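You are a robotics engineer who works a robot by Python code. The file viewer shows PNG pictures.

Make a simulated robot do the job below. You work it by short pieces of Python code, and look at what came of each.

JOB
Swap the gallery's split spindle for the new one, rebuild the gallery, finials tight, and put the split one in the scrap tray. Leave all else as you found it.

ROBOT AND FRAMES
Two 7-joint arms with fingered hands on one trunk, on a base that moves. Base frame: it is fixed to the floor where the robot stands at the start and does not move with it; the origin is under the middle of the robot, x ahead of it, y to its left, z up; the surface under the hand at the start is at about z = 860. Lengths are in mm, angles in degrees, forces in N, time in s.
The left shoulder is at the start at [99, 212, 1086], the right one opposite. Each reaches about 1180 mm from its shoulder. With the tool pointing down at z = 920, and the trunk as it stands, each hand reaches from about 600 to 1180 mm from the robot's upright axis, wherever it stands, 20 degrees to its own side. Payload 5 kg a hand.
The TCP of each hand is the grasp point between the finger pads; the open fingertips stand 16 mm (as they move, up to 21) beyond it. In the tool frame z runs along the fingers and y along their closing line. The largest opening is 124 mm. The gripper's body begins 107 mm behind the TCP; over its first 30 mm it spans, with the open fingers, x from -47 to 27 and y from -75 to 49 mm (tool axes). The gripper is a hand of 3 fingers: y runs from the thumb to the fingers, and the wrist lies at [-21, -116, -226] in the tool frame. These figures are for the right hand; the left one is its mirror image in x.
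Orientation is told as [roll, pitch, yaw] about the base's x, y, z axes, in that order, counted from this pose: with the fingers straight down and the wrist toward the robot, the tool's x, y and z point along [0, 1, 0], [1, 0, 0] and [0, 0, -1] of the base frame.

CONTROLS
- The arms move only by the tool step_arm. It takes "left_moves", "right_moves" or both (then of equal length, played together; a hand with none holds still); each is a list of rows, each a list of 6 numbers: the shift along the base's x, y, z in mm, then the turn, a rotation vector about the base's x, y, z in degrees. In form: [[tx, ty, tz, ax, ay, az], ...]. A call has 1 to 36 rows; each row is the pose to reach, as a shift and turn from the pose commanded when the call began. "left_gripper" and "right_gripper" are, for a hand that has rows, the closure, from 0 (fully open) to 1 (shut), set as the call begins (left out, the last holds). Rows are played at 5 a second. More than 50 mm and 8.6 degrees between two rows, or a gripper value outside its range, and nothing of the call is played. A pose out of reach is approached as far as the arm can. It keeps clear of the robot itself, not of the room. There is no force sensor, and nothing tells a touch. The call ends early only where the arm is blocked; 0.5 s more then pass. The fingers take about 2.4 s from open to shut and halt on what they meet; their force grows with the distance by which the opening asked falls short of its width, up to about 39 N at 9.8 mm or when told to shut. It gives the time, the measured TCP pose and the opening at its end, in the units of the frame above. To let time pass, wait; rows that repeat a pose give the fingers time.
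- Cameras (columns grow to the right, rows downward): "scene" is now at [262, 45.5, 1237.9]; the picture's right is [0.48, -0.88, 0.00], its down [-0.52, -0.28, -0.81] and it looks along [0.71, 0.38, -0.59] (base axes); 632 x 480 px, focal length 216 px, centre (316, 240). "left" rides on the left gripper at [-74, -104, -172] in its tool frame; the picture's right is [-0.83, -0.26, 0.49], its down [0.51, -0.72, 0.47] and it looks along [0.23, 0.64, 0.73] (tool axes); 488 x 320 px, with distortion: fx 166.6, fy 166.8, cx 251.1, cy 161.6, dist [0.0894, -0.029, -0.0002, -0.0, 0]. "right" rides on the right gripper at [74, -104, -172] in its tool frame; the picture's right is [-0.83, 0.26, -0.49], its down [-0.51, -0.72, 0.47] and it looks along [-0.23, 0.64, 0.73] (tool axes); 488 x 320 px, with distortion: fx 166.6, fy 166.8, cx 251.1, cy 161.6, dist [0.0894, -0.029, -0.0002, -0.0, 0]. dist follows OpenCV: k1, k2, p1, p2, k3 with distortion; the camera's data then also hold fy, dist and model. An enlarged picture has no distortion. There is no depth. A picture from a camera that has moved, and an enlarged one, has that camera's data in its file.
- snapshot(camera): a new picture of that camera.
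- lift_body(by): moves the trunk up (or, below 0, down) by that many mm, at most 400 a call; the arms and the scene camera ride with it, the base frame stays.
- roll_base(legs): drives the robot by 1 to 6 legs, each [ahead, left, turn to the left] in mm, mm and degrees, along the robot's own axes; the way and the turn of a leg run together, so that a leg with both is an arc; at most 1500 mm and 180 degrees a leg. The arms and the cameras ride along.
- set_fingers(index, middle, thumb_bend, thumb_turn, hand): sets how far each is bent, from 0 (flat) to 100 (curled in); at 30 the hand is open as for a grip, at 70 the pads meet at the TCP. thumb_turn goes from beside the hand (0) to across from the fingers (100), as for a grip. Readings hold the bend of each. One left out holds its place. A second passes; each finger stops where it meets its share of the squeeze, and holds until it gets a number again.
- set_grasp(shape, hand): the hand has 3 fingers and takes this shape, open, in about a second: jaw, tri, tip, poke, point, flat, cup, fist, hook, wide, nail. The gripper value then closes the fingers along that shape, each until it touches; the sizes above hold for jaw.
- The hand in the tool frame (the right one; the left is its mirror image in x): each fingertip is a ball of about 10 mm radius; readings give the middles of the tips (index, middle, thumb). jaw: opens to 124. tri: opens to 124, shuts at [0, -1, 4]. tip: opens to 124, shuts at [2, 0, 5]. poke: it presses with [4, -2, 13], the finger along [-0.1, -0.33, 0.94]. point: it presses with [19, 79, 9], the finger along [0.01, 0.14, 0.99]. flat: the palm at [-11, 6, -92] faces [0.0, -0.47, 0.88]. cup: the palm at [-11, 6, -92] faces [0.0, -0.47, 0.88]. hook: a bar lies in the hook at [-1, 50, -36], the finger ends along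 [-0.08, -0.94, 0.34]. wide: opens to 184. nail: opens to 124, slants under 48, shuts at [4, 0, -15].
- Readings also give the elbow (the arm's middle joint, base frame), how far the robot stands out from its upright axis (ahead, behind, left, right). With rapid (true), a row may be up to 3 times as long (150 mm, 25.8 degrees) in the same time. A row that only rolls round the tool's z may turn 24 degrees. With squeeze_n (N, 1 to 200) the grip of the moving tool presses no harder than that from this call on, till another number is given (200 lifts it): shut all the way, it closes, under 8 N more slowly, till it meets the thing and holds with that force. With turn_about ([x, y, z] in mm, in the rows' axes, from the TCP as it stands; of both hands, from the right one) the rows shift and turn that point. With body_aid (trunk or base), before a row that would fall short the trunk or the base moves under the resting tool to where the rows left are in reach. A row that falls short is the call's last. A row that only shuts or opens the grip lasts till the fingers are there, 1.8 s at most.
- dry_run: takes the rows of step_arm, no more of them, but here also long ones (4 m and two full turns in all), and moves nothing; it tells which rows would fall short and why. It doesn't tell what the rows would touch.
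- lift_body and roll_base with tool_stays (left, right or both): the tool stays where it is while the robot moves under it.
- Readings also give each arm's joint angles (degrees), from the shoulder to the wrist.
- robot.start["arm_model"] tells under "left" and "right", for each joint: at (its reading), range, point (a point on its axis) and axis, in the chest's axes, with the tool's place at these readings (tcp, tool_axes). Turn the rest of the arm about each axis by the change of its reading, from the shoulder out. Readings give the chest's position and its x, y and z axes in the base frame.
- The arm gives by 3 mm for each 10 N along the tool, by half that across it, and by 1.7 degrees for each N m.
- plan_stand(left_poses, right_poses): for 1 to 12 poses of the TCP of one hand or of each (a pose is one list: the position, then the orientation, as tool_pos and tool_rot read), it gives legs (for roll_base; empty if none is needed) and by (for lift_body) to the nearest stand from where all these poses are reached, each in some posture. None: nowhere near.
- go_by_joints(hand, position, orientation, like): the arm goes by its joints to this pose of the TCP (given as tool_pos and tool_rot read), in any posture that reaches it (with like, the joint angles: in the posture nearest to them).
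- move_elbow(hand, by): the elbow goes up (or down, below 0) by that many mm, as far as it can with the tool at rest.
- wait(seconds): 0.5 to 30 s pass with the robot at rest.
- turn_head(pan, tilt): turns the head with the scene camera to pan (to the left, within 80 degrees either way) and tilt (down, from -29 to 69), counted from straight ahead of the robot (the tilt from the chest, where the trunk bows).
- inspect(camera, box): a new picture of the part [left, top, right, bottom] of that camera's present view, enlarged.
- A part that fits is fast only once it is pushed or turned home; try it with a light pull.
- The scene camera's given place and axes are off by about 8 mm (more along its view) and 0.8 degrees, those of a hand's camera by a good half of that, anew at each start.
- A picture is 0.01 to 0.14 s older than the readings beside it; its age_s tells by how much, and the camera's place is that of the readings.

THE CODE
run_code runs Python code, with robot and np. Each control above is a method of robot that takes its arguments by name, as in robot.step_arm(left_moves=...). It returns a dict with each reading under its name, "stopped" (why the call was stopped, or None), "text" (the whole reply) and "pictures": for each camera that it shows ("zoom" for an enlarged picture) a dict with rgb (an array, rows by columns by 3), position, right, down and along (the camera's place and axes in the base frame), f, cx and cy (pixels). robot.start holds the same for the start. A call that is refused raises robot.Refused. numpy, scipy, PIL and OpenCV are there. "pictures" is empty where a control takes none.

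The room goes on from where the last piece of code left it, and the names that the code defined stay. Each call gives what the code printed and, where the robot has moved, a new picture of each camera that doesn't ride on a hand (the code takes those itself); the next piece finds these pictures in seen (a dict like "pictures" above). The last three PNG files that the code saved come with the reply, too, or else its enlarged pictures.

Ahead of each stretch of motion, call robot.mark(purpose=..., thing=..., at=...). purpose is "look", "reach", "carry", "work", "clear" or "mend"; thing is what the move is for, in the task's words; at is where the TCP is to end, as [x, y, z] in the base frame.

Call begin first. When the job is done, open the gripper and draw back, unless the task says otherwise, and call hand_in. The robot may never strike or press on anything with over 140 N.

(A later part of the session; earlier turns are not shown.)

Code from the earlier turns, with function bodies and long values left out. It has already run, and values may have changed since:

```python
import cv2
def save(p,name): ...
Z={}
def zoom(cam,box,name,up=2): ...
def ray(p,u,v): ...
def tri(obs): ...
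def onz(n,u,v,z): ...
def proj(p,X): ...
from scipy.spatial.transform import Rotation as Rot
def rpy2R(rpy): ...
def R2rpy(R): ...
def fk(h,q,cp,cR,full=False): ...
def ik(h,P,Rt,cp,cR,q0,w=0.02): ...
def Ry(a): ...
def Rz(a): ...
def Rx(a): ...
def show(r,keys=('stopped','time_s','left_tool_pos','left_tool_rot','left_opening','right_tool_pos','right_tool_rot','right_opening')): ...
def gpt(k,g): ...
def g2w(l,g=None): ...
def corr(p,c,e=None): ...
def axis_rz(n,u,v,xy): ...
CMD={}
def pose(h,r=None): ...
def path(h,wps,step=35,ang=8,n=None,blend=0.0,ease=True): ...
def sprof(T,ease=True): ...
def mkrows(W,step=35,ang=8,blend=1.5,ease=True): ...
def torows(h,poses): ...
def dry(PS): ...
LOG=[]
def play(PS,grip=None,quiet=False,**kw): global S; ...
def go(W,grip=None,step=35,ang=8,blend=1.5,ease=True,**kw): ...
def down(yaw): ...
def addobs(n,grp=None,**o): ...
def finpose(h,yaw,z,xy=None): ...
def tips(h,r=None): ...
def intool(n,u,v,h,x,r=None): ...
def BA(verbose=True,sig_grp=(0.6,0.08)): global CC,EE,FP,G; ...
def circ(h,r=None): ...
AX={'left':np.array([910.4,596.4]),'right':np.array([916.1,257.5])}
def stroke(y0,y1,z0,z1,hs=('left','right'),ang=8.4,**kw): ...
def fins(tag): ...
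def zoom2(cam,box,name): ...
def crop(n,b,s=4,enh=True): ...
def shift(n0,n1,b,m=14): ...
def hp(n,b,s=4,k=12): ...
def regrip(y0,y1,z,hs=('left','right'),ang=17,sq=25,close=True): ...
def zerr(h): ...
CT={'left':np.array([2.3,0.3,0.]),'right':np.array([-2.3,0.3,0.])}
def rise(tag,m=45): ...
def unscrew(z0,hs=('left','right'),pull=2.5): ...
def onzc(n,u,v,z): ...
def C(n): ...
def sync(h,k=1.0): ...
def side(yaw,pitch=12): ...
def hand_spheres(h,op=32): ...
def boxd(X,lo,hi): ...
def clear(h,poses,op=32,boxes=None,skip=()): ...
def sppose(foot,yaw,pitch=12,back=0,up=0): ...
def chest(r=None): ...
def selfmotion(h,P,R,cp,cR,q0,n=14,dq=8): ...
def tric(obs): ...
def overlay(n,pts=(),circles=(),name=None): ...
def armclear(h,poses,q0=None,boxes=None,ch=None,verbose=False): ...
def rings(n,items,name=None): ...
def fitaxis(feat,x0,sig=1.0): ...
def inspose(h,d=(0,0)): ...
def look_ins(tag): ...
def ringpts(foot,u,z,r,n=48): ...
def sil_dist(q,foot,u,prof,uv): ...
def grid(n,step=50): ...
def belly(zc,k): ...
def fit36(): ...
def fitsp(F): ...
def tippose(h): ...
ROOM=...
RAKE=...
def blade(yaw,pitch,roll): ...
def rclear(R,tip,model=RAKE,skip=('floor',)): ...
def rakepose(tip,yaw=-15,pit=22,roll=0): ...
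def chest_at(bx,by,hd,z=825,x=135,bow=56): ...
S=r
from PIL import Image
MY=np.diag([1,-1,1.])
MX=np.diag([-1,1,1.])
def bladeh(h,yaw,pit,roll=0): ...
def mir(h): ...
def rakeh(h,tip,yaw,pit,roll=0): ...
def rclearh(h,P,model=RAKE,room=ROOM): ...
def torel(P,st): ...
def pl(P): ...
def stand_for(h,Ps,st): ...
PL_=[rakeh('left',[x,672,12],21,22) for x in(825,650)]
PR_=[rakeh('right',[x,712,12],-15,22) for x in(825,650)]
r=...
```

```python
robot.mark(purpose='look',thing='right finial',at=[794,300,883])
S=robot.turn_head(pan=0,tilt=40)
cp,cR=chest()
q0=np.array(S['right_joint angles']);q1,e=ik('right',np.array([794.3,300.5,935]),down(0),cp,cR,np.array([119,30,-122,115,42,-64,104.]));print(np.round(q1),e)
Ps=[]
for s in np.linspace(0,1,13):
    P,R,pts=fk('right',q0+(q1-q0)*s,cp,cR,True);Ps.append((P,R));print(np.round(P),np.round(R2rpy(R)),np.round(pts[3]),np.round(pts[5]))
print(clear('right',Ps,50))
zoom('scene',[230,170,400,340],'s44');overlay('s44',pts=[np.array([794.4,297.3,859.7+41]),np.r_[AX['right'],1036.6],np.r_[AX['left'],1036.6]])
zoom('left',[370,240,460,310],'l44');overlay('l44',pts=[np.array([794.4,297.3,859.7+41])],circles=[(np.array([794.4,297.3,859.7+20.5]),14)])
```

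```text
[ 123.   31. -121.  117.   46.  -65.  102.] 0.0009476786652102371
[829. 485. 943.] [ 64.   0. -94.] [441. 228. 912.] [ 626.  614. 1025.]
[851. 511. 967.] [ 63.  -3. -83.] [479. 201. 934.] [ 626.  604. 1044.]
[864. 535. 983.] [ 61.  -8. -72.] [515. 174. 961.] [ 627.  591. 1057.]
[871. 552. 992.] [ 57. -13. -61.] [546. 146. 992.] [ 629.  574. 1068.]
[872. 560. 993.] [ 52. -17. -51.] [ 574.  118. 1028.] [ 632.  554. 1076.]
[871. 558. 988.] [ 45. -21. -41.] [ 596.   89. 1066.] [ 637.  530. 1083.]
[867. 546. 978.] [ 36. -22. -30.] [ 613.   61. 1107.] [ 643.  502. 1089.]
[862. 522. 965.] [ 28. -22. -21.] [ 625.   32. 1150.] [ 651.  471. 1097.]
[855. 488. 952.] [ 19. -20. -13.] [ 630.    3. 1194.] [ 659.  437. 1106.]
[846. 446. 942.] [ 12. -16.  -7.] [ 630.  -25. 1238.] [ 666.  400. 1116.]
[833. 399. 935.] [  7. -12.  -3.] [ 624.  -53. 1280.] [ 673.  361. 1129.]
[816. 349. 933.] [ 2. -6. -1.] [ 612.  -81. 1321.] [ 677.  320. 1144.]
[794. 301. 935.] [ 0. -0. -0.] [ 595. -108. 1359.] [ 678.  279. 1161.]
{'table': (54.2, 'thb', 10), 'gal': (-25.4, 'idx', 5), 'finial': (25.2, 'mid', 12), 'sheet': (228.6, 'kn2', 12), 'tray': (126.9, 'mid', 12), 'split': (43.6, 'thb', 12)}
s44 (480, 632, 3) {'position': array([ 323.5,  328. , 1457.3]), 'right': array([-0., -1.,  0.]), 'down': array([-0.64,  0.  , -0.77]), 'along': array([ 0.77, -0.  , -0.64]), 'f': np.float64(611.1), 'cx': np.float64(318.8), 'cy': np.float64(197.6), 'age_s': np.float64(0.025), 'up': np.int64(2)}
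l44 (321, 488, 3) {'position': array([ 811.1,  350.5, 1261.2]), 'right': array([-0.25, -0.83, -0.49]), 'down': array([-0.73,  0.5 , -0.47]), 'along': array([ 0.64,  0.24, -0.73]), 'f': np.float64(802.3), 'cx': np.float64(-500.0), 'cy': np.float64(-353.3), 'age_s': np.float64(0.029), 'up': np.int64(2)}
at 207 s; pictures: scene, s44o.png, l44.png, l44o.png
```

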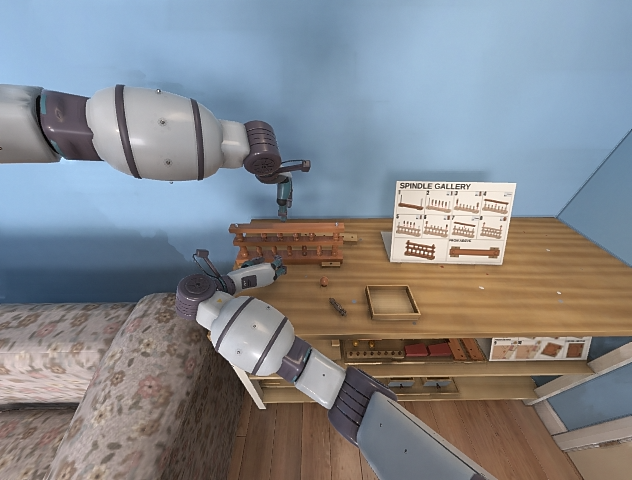

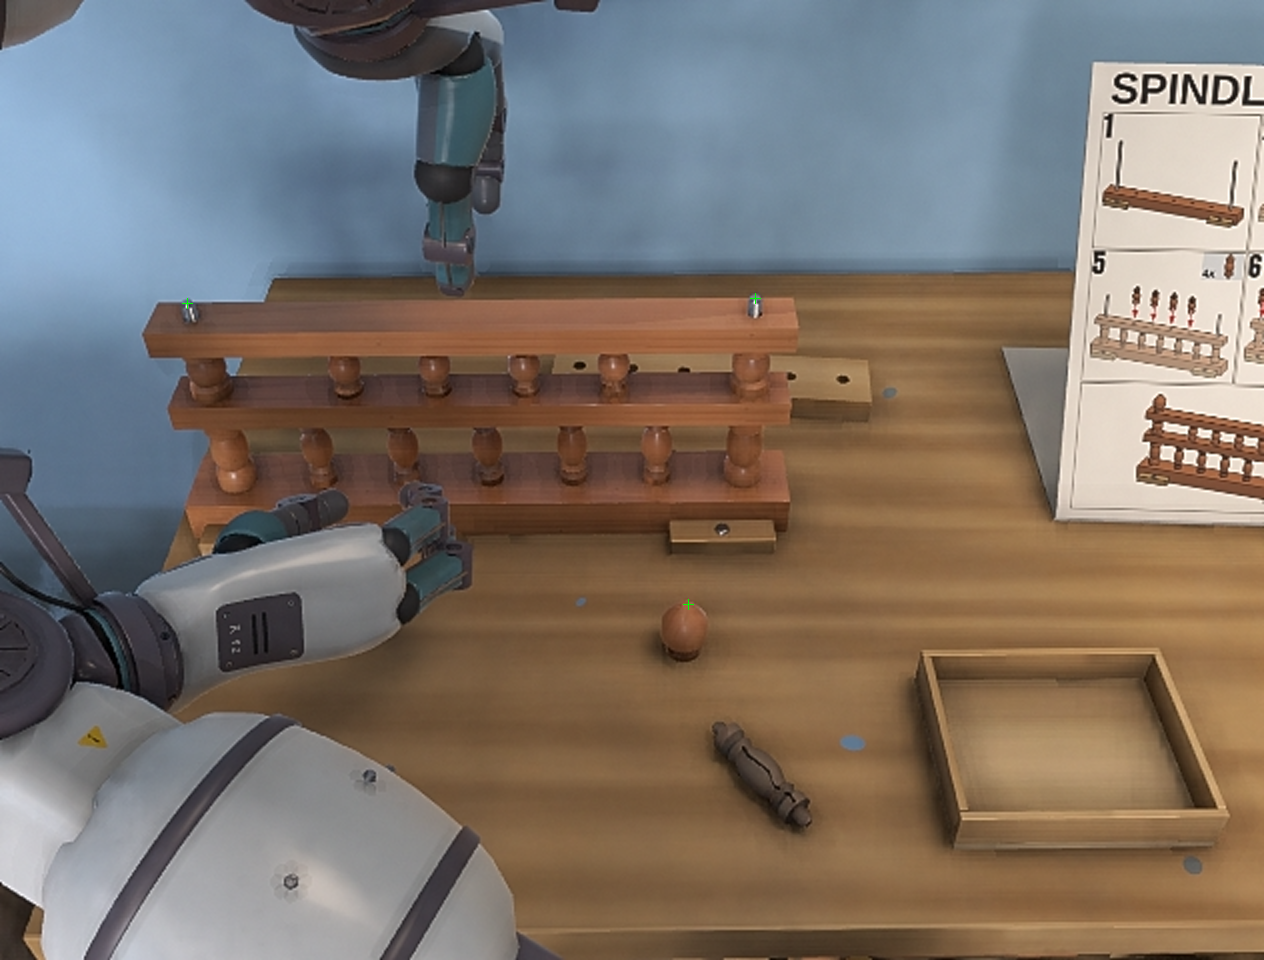

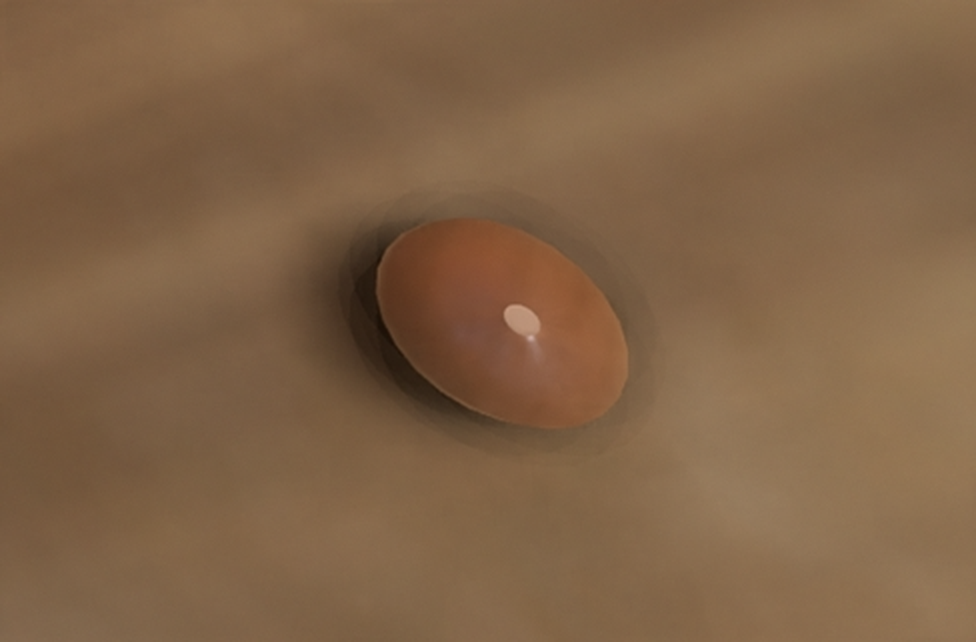

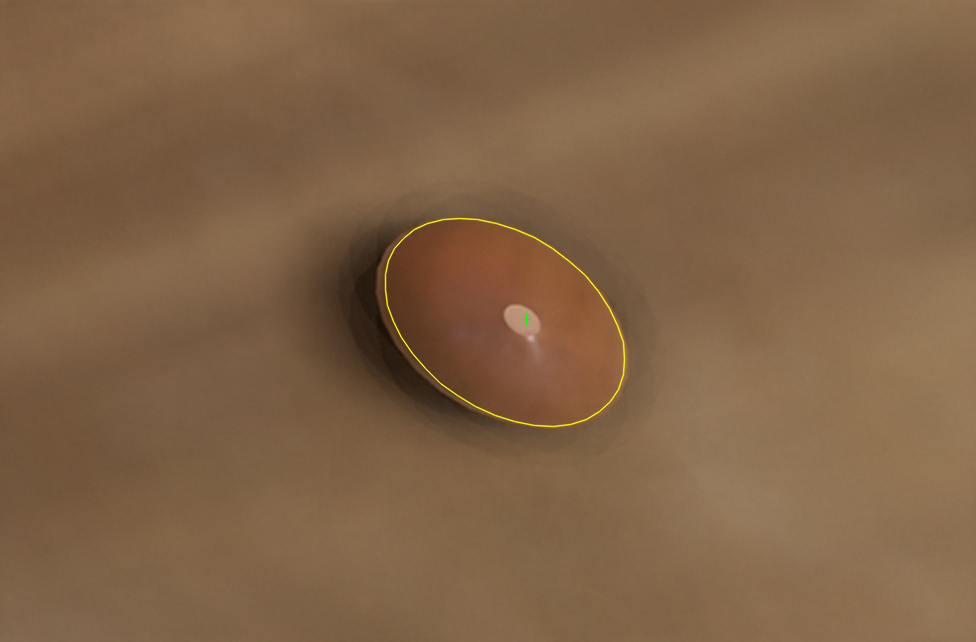

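```python
for h in('left','right'): CMD[h]=pose(h)
W={'right':[(np.array([800,420,975.]),Rz(0)@Rot.from_matrix(down(0)).as_matrix()@np.eye(3)),(np.array([794.2,300.8,945.]),down(0))],'left':[(np.array([870,590,1115.]),down(0))]}
# halfway orientation for the via point
from scipy.spatial.transform import Slerp
sl=Slerp([0,1],Rot.from_matrix([CMD['right'][1],down(0)]))
W['right']=[(np.array([797,400,965.]),sl(0.55).as_matrix()),(np.array([794.2,300.8,940.]),down(0))]
PS=mkrows(W,step=35,ang=8)
print(len(PS['right']),clear('right',PS['right'],50))
o,Q=armclear('right',PS['right'],verbose=True);print(o)
dry(PS)
```

```text
16 {'table': (58.4, 'mid', 0), 'gal': (15.3, 'midP', 15), 'finial': (29.2, 'idx', 15), 'sheet': (228.9, 'kn2', 15), 'tray': (128.5, 'mid', 15), 'split': (48.3, 'thb', 15)}
0 [  53.   -9.  -59.   88.  -52. -113.  147.] [431. 223. 904.] 0.0
1 [  53.   -6.  -60.   93.  -49. -112.  141.] [434. 199. 900.] 0.0
2 [  53.   -3.  -60.   98.  -46. -111.  134.] [438. 171. 898.] 0.0
3 [  54.    0.  -61.  102.  -42. -110.  127.] [443. 144. 898.] 0.0
4 [  54.    3.  -61.  106.  -37. -109.  121.] [448. 119. 901.] 0.0
5 [  55.    6.  -60.  110.  -32. -108.  115.] [453.  94. 905.] 0.0
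6 [  56.    9.  -60.  113.  -27. -107.  108.] [459.  71. 911.] 0.0
7 [  57.   12.  -59.  115.  -21. -106.  102.] [465.  48. 919.] 0.0
8 [  58.   15.  -58.  117.  -15. -105.   96.] [470.  26. 928.] 0.0
9 [  59.   17.  -57.  119.   -9. -103.   91.] [475.   3. 938.] 0.0
10 [  60.   20.  -56.  119.   -3. -102.   85.] [478. -19. 949.] 0.0
11 [  62.   22.  -55.  119.    4. -100.   79.] [482. -39. 961.] 0.0
12 [ 63.  25. -54. 119.  10. -99.  73.] [486. -57. 974.] 0.0
13 [ 65.  27. -54. 118.  16. -98.  66.] [490. -73. 987.] 0.0
14 [ 66.  28. -53. 117.  21. -97.  61.] [493. -85. 998.] 0.0
15 [ 66.  29. -53. 117.  23. -97.  58.] [ 495.  -89. 1003.] 0.0
{'table': (62.8, 'fa0.4', 0), 'gal': (204.4, 'fa0.3', 15), 'finial': (192.8, 'fa0.4', 4), 'sheet': (232.4, 'fa0.4', 15), 'tray': (116.1, 'fa1.0', 9), 'split': (112.6, 'fa0.4', 5)}
every row is in reach
left fingertips at the last pose, as now bent (base frame): [[911.0, 581.0, 1110.0], [911.0, 606.0, 1110.0], [832.0, 589.0, 1111.0]]
right fingertips at the last pose, as now bent (base frame): [[819.0, 310.0, 934.0], [818.0, 286.0, 935.0], [768.0, 301.0, 936.0]]
at 207 s; pictures: scene
```

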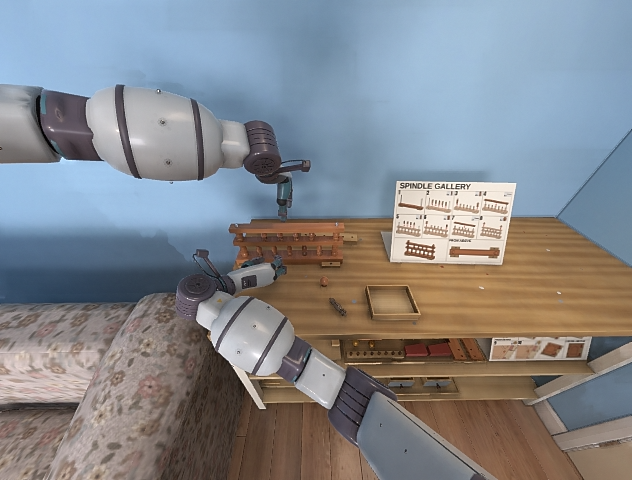

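```python
robot.mark(purpose='reach',thing='right finial',at=[794.2,300.8,883])
play(PS,grip={'right':0.6})
print(S['right_elbow'],S['left_elbow'])
zoom('right',[150,120,330,280],'r45');overlay('r45',pts=[np.array([794.3,298,859.7+41])],circles=[(np.array([794.3,298,859.7+20.5]),14)]+[(t,10) for t in tips('right')])
```

```text
t211.3 right [794.9 301.8 938.7] [0.0, 0.1, 0.1] err [ 0.7  1.  -1.3] [-0.   0.1  0.1] open 49.8 [[8.6, 33.5, 4.8], [-14.4, 34.5, 3.6], [-0.2, -35.7, 2.6]] q [68.0, 29.6, -55.3, 116.7, 24.4, -96.2, 59.8]
t211.3 left [ 871.2  590.1 1114.5] [-0.1, 0.1, 0.2] err [ 1.2  0.1 -0.5] [-0.1  0.1  0.2] open 58.7 [[-8.9, 39.1, 4.9], [15.7, 39.2, 4.8], [-0.1, -40.3, 4.6]] q [-42.0, 123.4, 62.3, 110.6, 68.9, -58.8, 62.0]
[501.4, -94.2, 1011.0] [448.8, 918.6, 1409.7]
r45 (321, 488, 3) {'position': array([ 690.2,  375. , 1109.6]), 'right': array([ 0.26, -0.83,  0.49]), 'down': array([-0.72, -0.51, -0.47]), 'along': array([ 0.64, -0.23, -0.73]), 'f': np.float64(344.0), 'cx': np.float64(265.3), 'cy': np.float64(85.1), 'age_s': np.float64(0.038), 'up': np.int64(2)}
at 211 s; pictures: scene, r45.png, r45o.png
```

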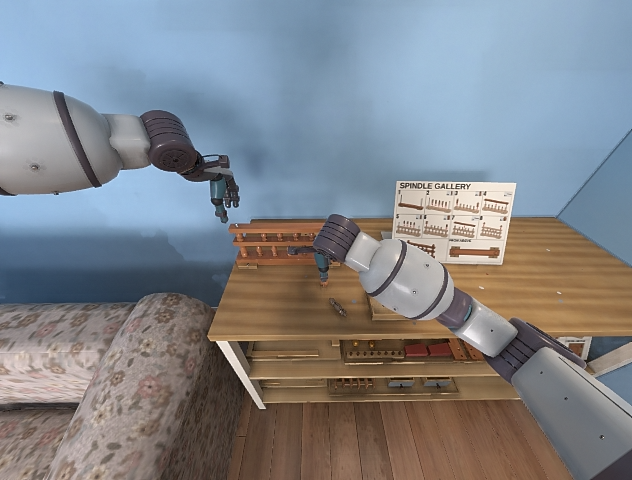

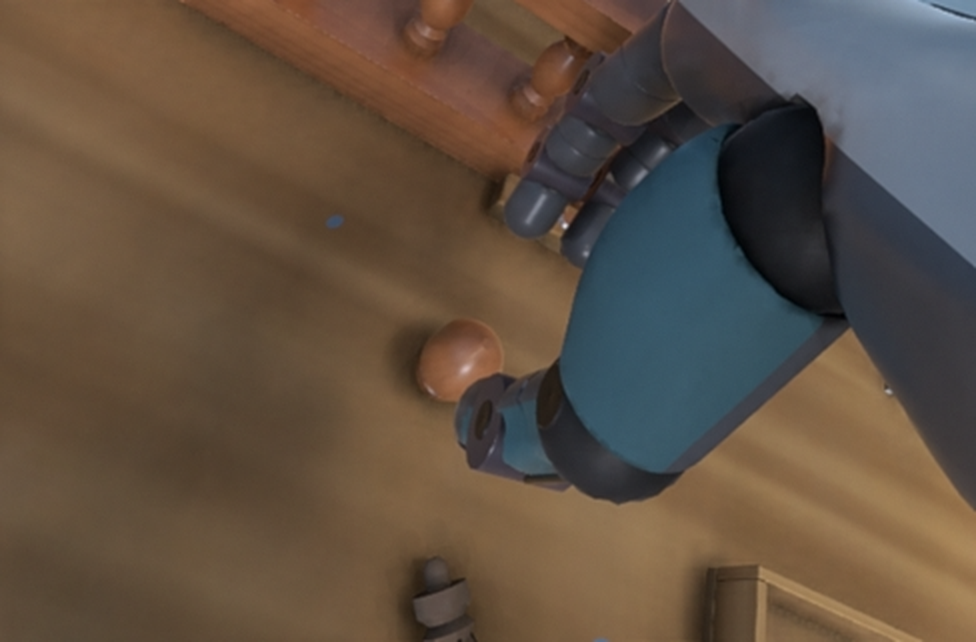

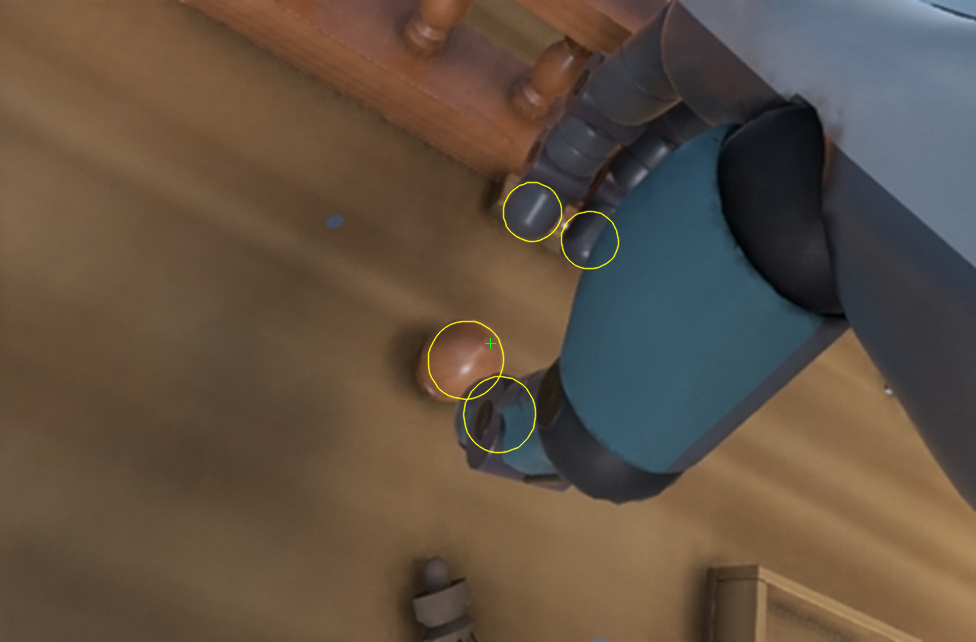

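```python
S=robot.move_elbow(hand='right',by=340);print(S['stopped'],S['right_elbow'],S['right_joint angles'],S['right_tool_pos'])
CMD['right']=pose('right')
go({'right':[(np.array([794.0,301.5,883.0]),down(0))]},step=18)
print(np.round(tips('right'),1))
```

```text
None [593.0, -118.3, 1340.4] [120.3, 32.9, -116.8, 116.8, 46.1, -67.6, 98.8] [794.4, 301.6, 939.2]
t215.8 right [794.8 301.9 882.7] [0.0, 0.1, 0.1] err [ 0.8  0.4 -0.3] [-0.   0.1  0.1] open 49.8 [[8.6, 33.5, 4.8], [-14.4, 34.5, 3.6], [-0.2, -35.7, 2.6]] q [115.0, 31.6, -118.8, 114.0, 40.4, -65.8, 101.2]
[[828.3 310.6 877.8]
 [829.3 287.6 879. ]
 [759.1 301.6 880.2]]
at 216 s; pictures: scene
```

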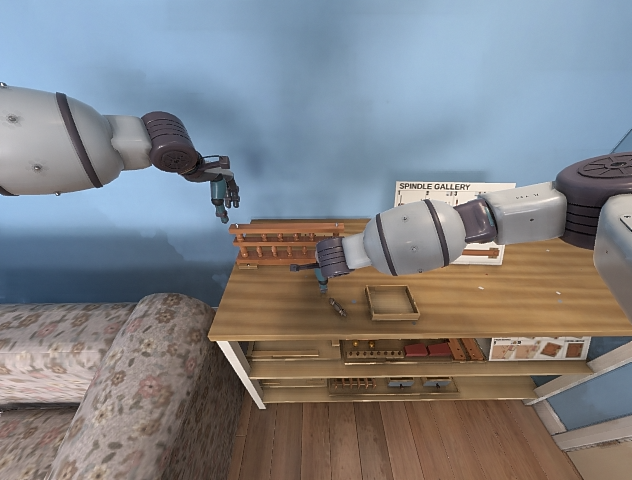

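```python
play({'right':[CMD['right']]},grip={'right':1},squeeze_n=6)
print(circ('right'))
zoom('right',[195,150,285,230],'r46');c=circ('right')[2]
overlay('r46',pts=[np.r_[c[:2],859.7+41]],circles=[(np.r_[c[:2],859.7+20.5],14)]+[(t,10) for t in tips('right')])
zoom('scene',[300,262,350,300],'s46');overlay('s46',pts=[np.r_[c[:2],859.7+41]],circles=[(np.r_[c[:2],859.7+20.5],14)])
```

```text
t217.8 right [794.4 300.2 883.5] [0.0, 0.0, 0.1] err [ 0.4 -1.3  0.5] [0.  0.  0.1] open 22.9 [[8.5, 18.5, 4.3], [-14.4, 20.3, 5.3], [-0.1, -23.5, 2.4]] q [115.1, 31.7, -118.8, 114.1, 40.3, -65.9, 101.2]
(array([-4.53, -0.71]), np.float64(23.214526473578736), array([793.7 , 295.67, 879.  ]))
r46 (321, 488, 3) {'position': array([ 689.8,  373.9, 1054.6]), 'right': array([ 0.26, -0.83,  0.49]), 'down': array([-0.72, -0.51, -0.47]), 'along': array([ 0.64, -0.23, -0.73]), 'f': np.float64(677.7), 'cx': np.float64(288.2), 'cy': np.float64(46.9), 'age_s': np.float64(0.029), 'up': np.int64(2)}
s46 (480, 632, 3) {'position': array([ 322.5,  328. , 1459.2]), 'right': array([-0., -1.,  0.]), 'down': array([-0.64,  0.  , -0.77]), 'along': array([ 0.77, -0.  , -0.64]), 'f': np.float64(2734.0), 'cx': np.float64(202.3), 'cy': np.float64(-277.9), 'age_s': np.float64(0.028), 'up': np.int64(2)}
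at 218 s; pictures: scene, r46o.png, s46.png, s46o.png
```

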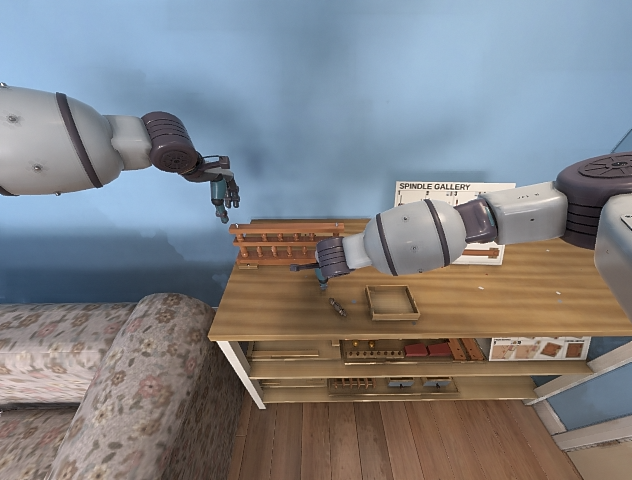

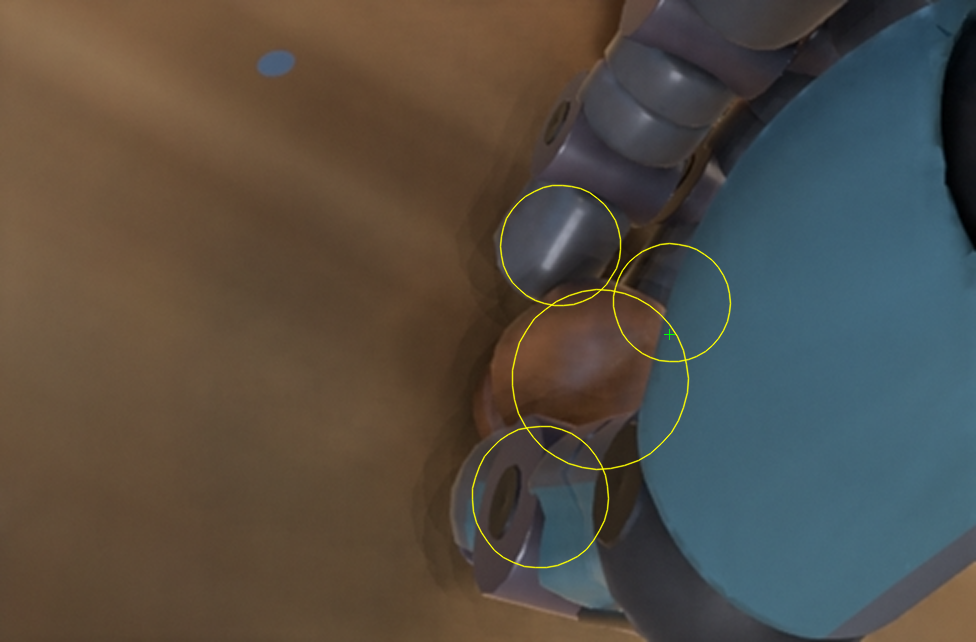

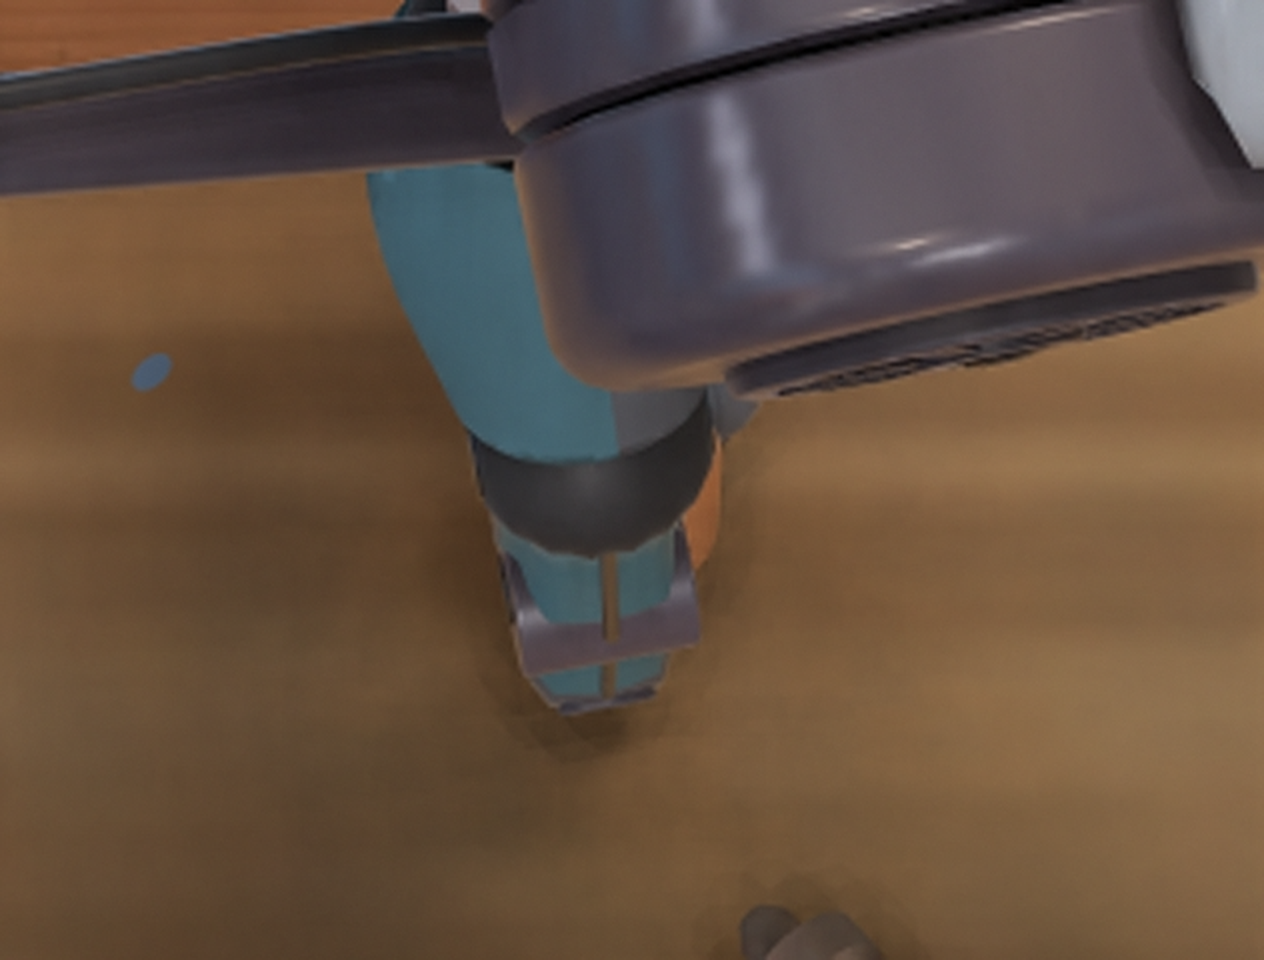

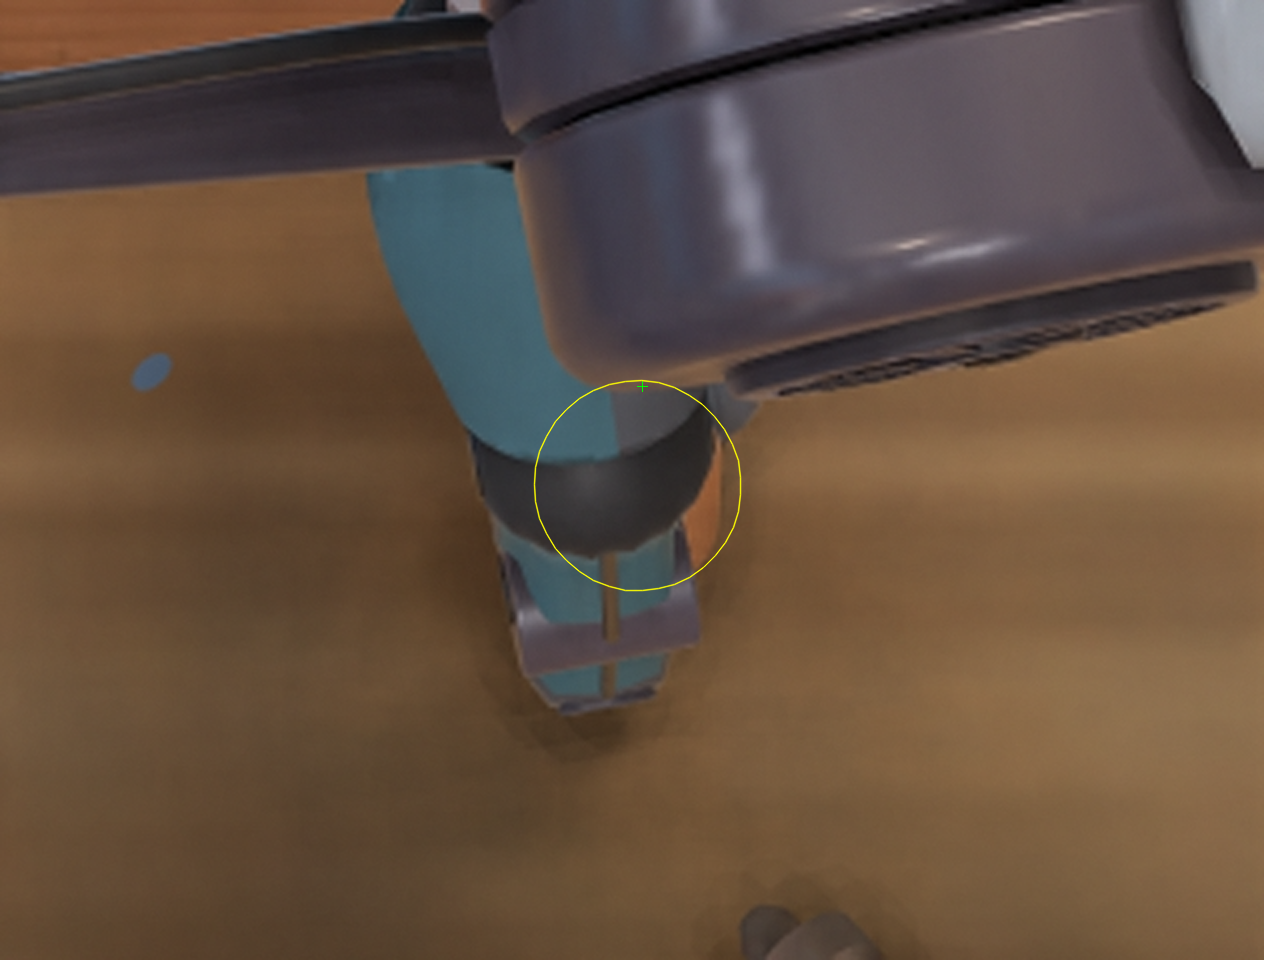

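```python
robot.mark(purpose='carry',thing='right finial',at=[916.5,257.5,1053])
p,R=CMD['right']
go({'right':[(p+[0,0,30],R)]},step=10)
print(circ('right'))
zoom('right',[195,150,285,230],'r47');c=circ('right')[2]
overlay('r47',circles=[(t,10) for t in tips('right')])
zoom('scene',[300,255,350,293],'s47')
q=robot.snapshot(camera='left')['pictures']['left'];Image.fromarray(q['rgb']).resize((976,640),Image.LANCZOS).save('l47f.png')
```

```text
t219.3 right [794.4 302.4 912.5] [0.0, 0.0, 0.1] err [ 0.4  0.9 -0.5] [0.  0.  0.1] open 19.4 [[8.5, 18.5, 4.3], [-16.4, 19.7, 5.3], [1.8, -20.8, 3.9]] q [117.9, 32.4, -117.8, 115.7, 43.3, -66.8, 100.0]
(array([-4.84,  0.55]), np.float64(22.36344721005002), array([794.96, 297.56, 908.  ]))
r47 (321, 488, 3) {'position': array([ 690. ,  375.6, 1084.1]), 'right': array([ 0.26, -0.83,  0.49]), 'down': array([-0.72, -0.51, -0.47]), 'along': array([ 0.64, -0.23, -0.73]), 'f': np.float64(677.7), 'cx': np.float64(288.2), 'cy': np.float64(46.9), 'age_s': np.float64(0.014), 'up': np.int64(2)}
s47 (480, 632, 3) {'position': array([ 323.5,  328. , 1457.3]), 'right': array([-0., -1.,  0.]), 'down': array([-0.64,  0.  , -0.77]), 'along': array([ 0.77, -0.  , -0.64]), 'f': np.float64(2734.0), 'cx': np.float64(202.3), 'cy': np.float64(-189.5), 'age_s': np.float64(0.046), 'up': np.int64(2)}
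at 219 s; pictures: scene, r47o.png, s47.png, l47f.png
```

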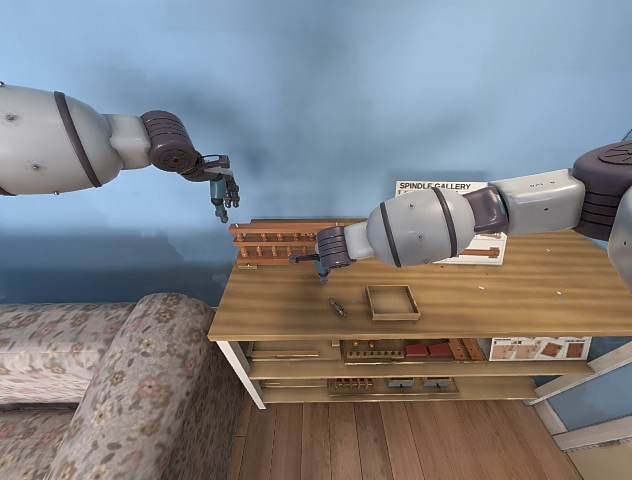

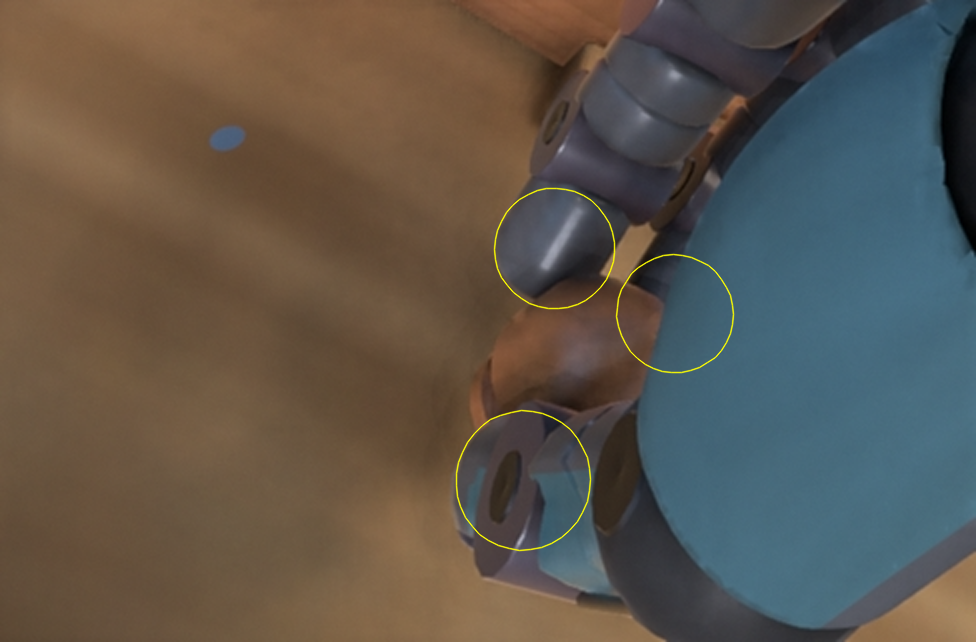

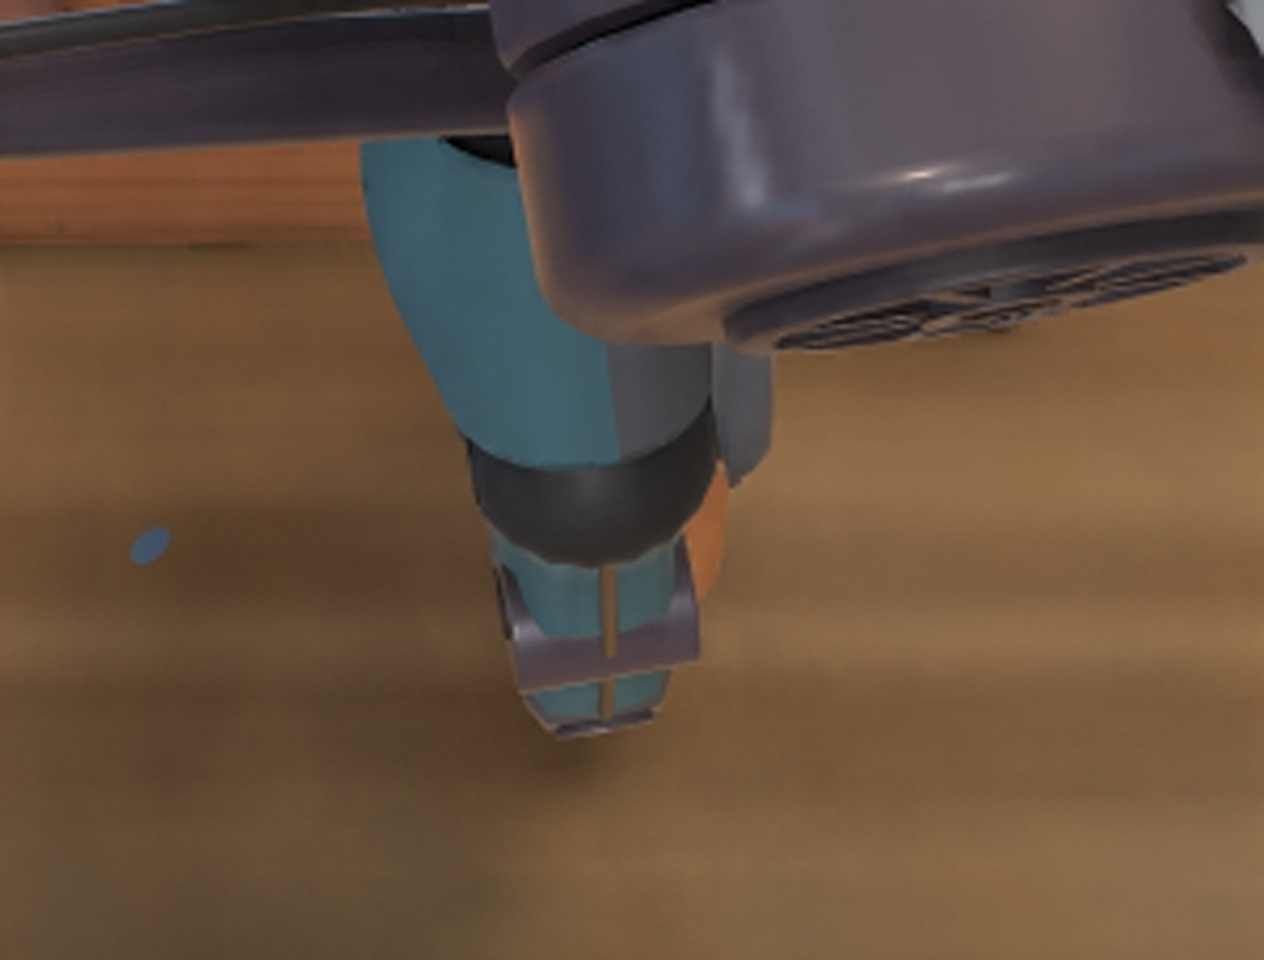

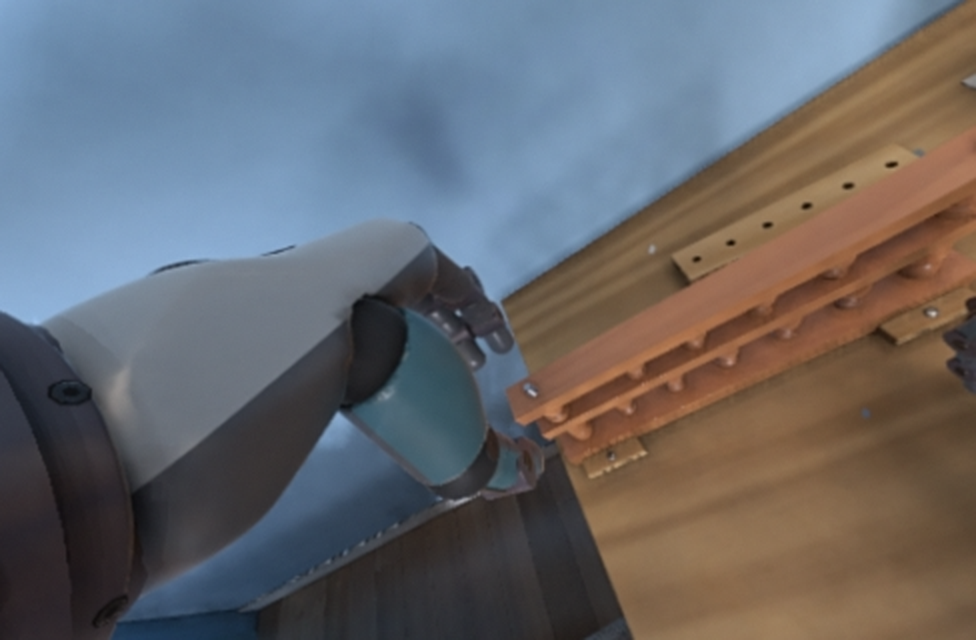

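```python
CT['right']=np.array([-3.0,0.4,0])
W={'right':[(np.array([800,295,1045.]),down(28)),(np.array([850,275,1092.]),down(55)),finpose('right',84,1085,AX['right']),finpose('right',90,1069,AX['right'])],'left':[(np.array([875,570,1115.]),down(-28))]}
PS=mkrows(W,step=26,ang=6.5)
print(len(PS['right']),clear('right',PS['right'],22,skip=('finial',)))
r=robot.dry_run(**{h+'_moves':torows(h,ps) for h,ps in PS.items()});print(r['text'])
assert 'every row' in r['text']
play(PS);print(circ('right'),S['right_elbow'])
T=np.r_[AX['right'],1036.6]
for cam,n,w in(('right','r48',45),('scene','s48',27),('left','l48',40)):
    q=robot.snapshot(camera=cam)['pictures'][cam];X=T+[0,0,15]-q['position'];u=X@q['right']/(X@q['along'])*q['f']+q['cx'];v=X@q['down']/(X@q['along'])*q['f']+q['cy'];print(cam,u,v)
    zoom(cam,[int(u-w),int(v-w*.7),int(u+w),int(v+w*.7)],n)
```

```text
17 {'table': (47.8, 'mid', 0), 'gal': (16.0, 'idx', 16), 'sheet': (143.7, 'wrist', 16), 'tray': (120.4, 'mid', 0), 'split': (39.4, 'thb', 0)}
every row is in reach
left fingertips at the last pose, as now bent (base frame): [[907.0, 544.0, 1110.0], [919.0, 566.0, 1110.0], [841.0, 588.0, 1111.0]]
right fingertips at the last pose, as now bent (base frame): [[904.0, 276.0, 1064.0], [929.0, 276.0, 1064.0], [912.0, 236.0, 1065.0]]
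t223.1 right [ 911.9  256.7 1069.7] [-0.1, -0.1, 89.8] err [-1.2 -0.4  0.7] [ 0.1 -0.1 -0.2] open 19.8 [[8.4, 17.7, 3.7], [-16.4, 19.7, 5.3], [-0.4, -20.8, 4.0]] q [116.9, 35.1, -98.8, 78.4, 125.5, -61.6, -56.2]
t223.1 left [ 877.5  570.2 1116.1] [0.2, -0.5, -27.3] err [2.5 0.2 1.1] [-0.05 -0.54  0.7 ] open 58.7 [[-8.9, 39.1, 4.9], [15.7, 39.2, 4.8], [-0.1, -40.3, 4.6]] q [-44.5, 122.7, 64.4, 105.3, 86.3, -46.6, 23.8]
(array([-5.46,  0.61]), np.float64(22.00145239380544), array([ 917.37,  257.3 , 1065.21])) [583.5, -131.1, 1326.4]
right 249.96015183509513 200.89972927292902
r48 (321, 488, 3) {'position': array([ 838.1,  152.5, 1240. ]), 'right': array([0.83, 0.26, 0.5 ]), 'down': array([ 0.51, -0.72, -0.47]), 'along': array([ 0.24,  0.64, -0.73]), 'f': np.float64(863.3), 'cx': np.float64(254.6), 'cy': np.float64(-38.2), 'age_s': np.float64(0.018), 'up': np.int64(2)}
scene 336.64447431110995 218.65028532407496
s48 (480, 632, 3) {'position': array([ 323.1,  328.3, 1458.2]), 'right': array([-0., -1.,  0.]), 'down': array([-0.64,  0.  , -0.77]), 'along': array([ 0.77, -0.  , -0.64]), 'f': np.float64(2533.1), 'cx': np.float64(81.9), 'cy': np.float64(497.5), 'age_s': np.float64(0.017), 'up': np.int64(2)}
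left 357.56517266334873 60.38816230414383
l48 (321, 488, 3) {'position': array([ 750.5,  553.5, 1284.8]), 'right': array([-0.61, -0.62, -0.5 ]), 'down': array([-0.4 ,  0.78, -0.47]), 'along': array([ 0.68, -0.09, -0.73]), 'f': np.float64(993.8), 'cx': np.float64(-355.5), 'cy': np.float64(736.2), 'age_s': np.float64(0.021), 'up': np.int64(2)}
at 223 s; pictures: scene, r48.png, s48.png, l48.png
```

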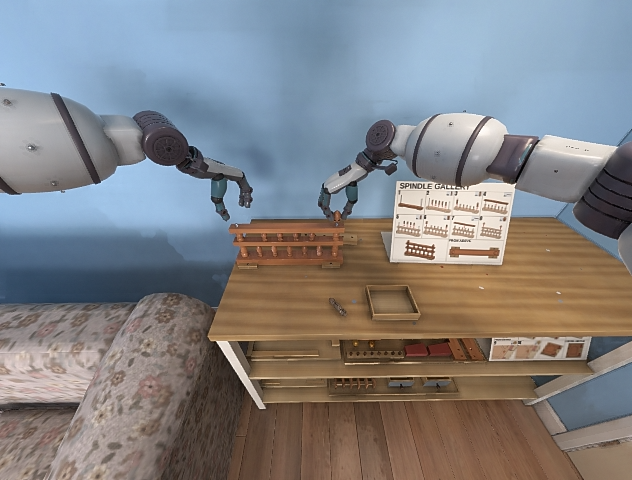

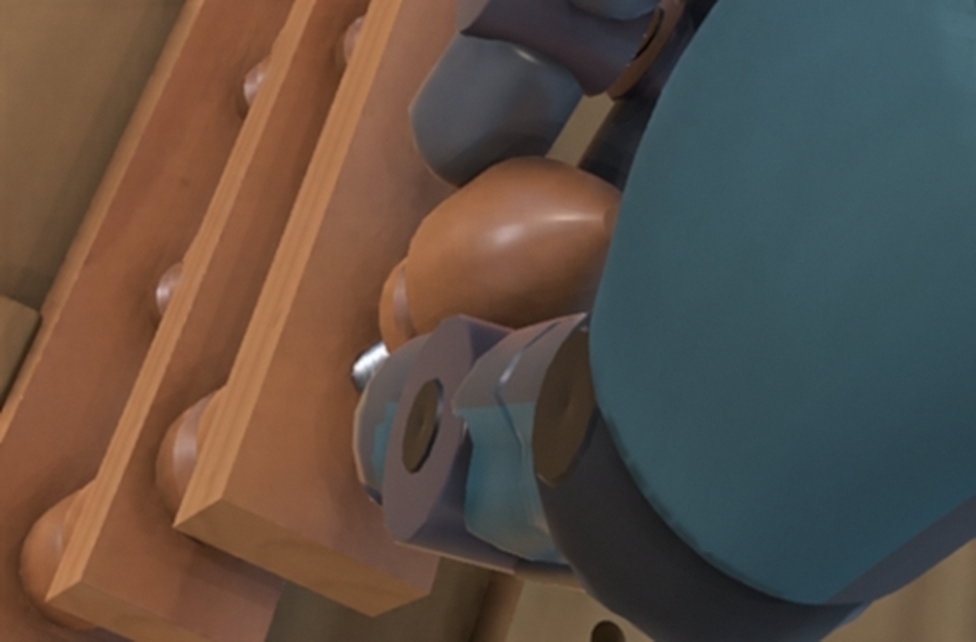

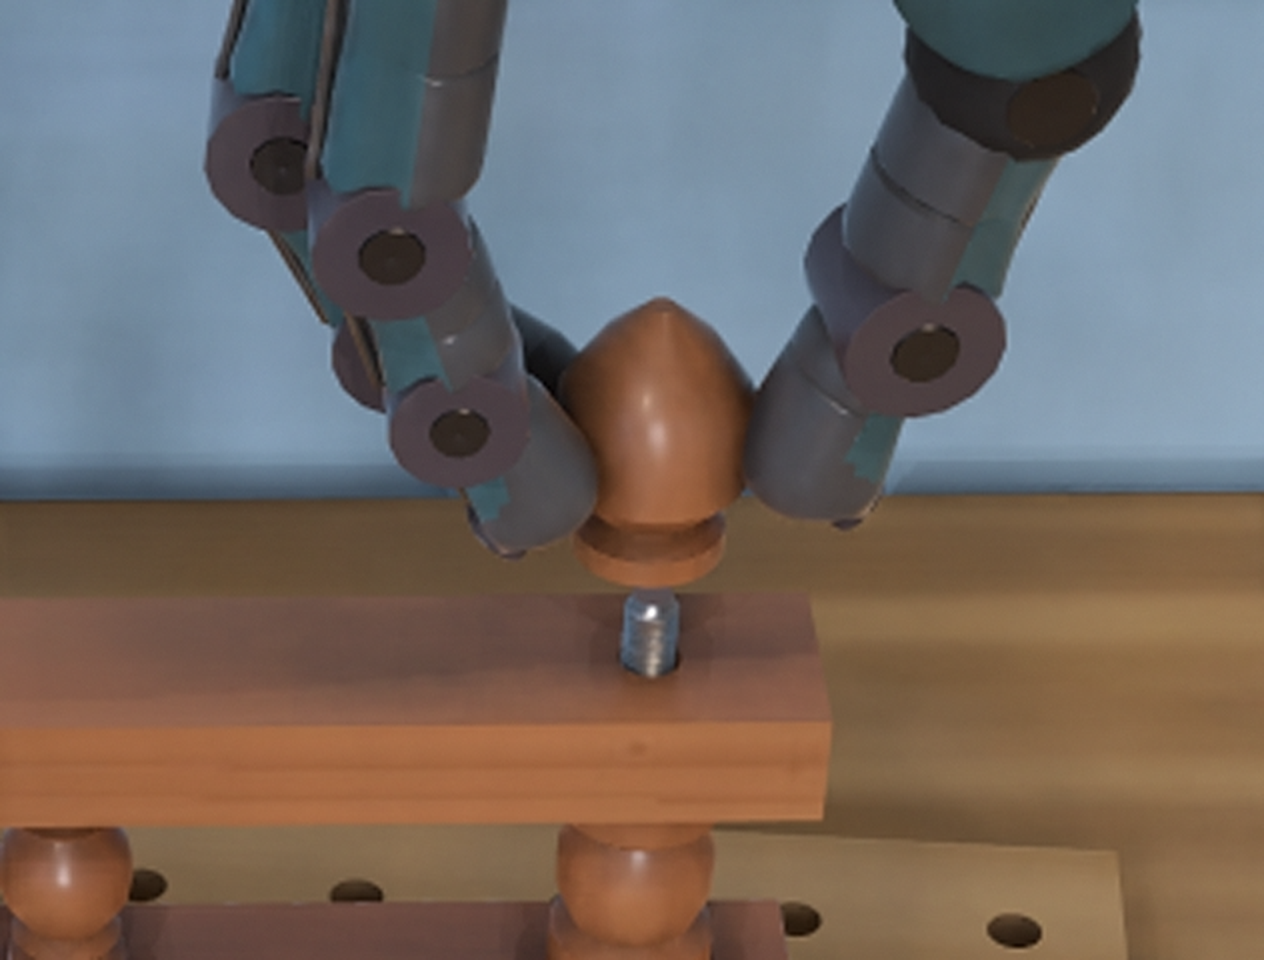

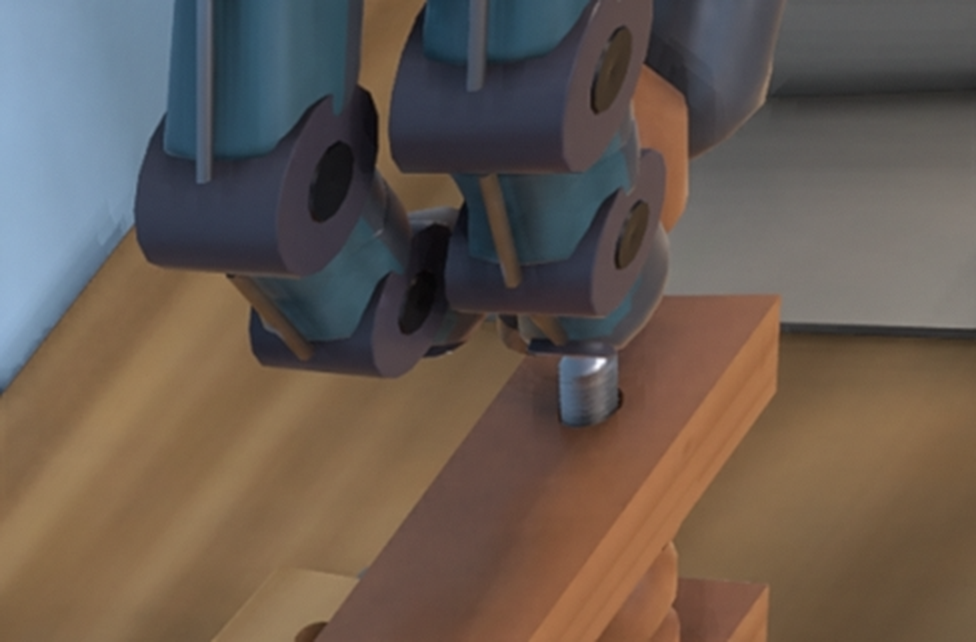

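```python
def ring3(c,ax,r,n=48):
    ax=ax/np.linalg.norm(ax);e1=np.cross(ax,[0.3,0.9,0.1]);e1/=np.linalg.norm(e1);e2=np.cross(ax,e1);t=np.linspace(0,2*np.pi,n)[:,None]
    return c+r*(np.cos(t)*e1+np.sin(t)*e2)
def finov(n,B,ax=(0,0,1),rod=None,name=None,crop=None,k=1):
    p=Z[n];up=p.get('up',1);im=cv2.resize(p['rgb'],None,fx=up,fy=up,interpolation=cv2.INTER_CUBIC).copy();q=C(n);ax=np.array(ax,float);ax/=np.linalg.norm(ax)
    def pl_(X,col): cv2.polylines(im,[np.round(proj(q,X)*8).astype(np.int32)],True,col,1,cv2.LINE_AA,3)
    if B is not None:
        for h,r in((0,11),(3.3,11),(17,14),(41,1.8)): pl_(ring3(np.array(B)+ax*h,ax,r),(255,255,0))
    if rod is not None:
        for z,r in((1024.6,4),(1035,4)): pl_(ring3(np.r_[rod,z],np.array([0,0,1.]),r),(0,255,0))
    if crop is not None: im=im[crop[1]:crop[3],crop[0]:crop[2]]
    if k!=1: im=cv2.resize(im,None,fx=k,fy=k,interpolation=cv2.INTER_CUBIC)
    if name!='': Image.fromarray(im).save((name or n+'o')+'.png')
    return im
B=np.array([916.5,257.5,1045.7])
finov('s48',B,rod=AX['right'],crop=(480,260,830,720),k=2);finov('r48',B,rod=AX['right'],crop=(300,120,680,440),k=2.5);finov('l48',B,rod=AX['right'],crop=(440,30,760,460),k=2);
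```

```text
at 223 s; pictures: s48o.png, r48o.png, l48o.png
```

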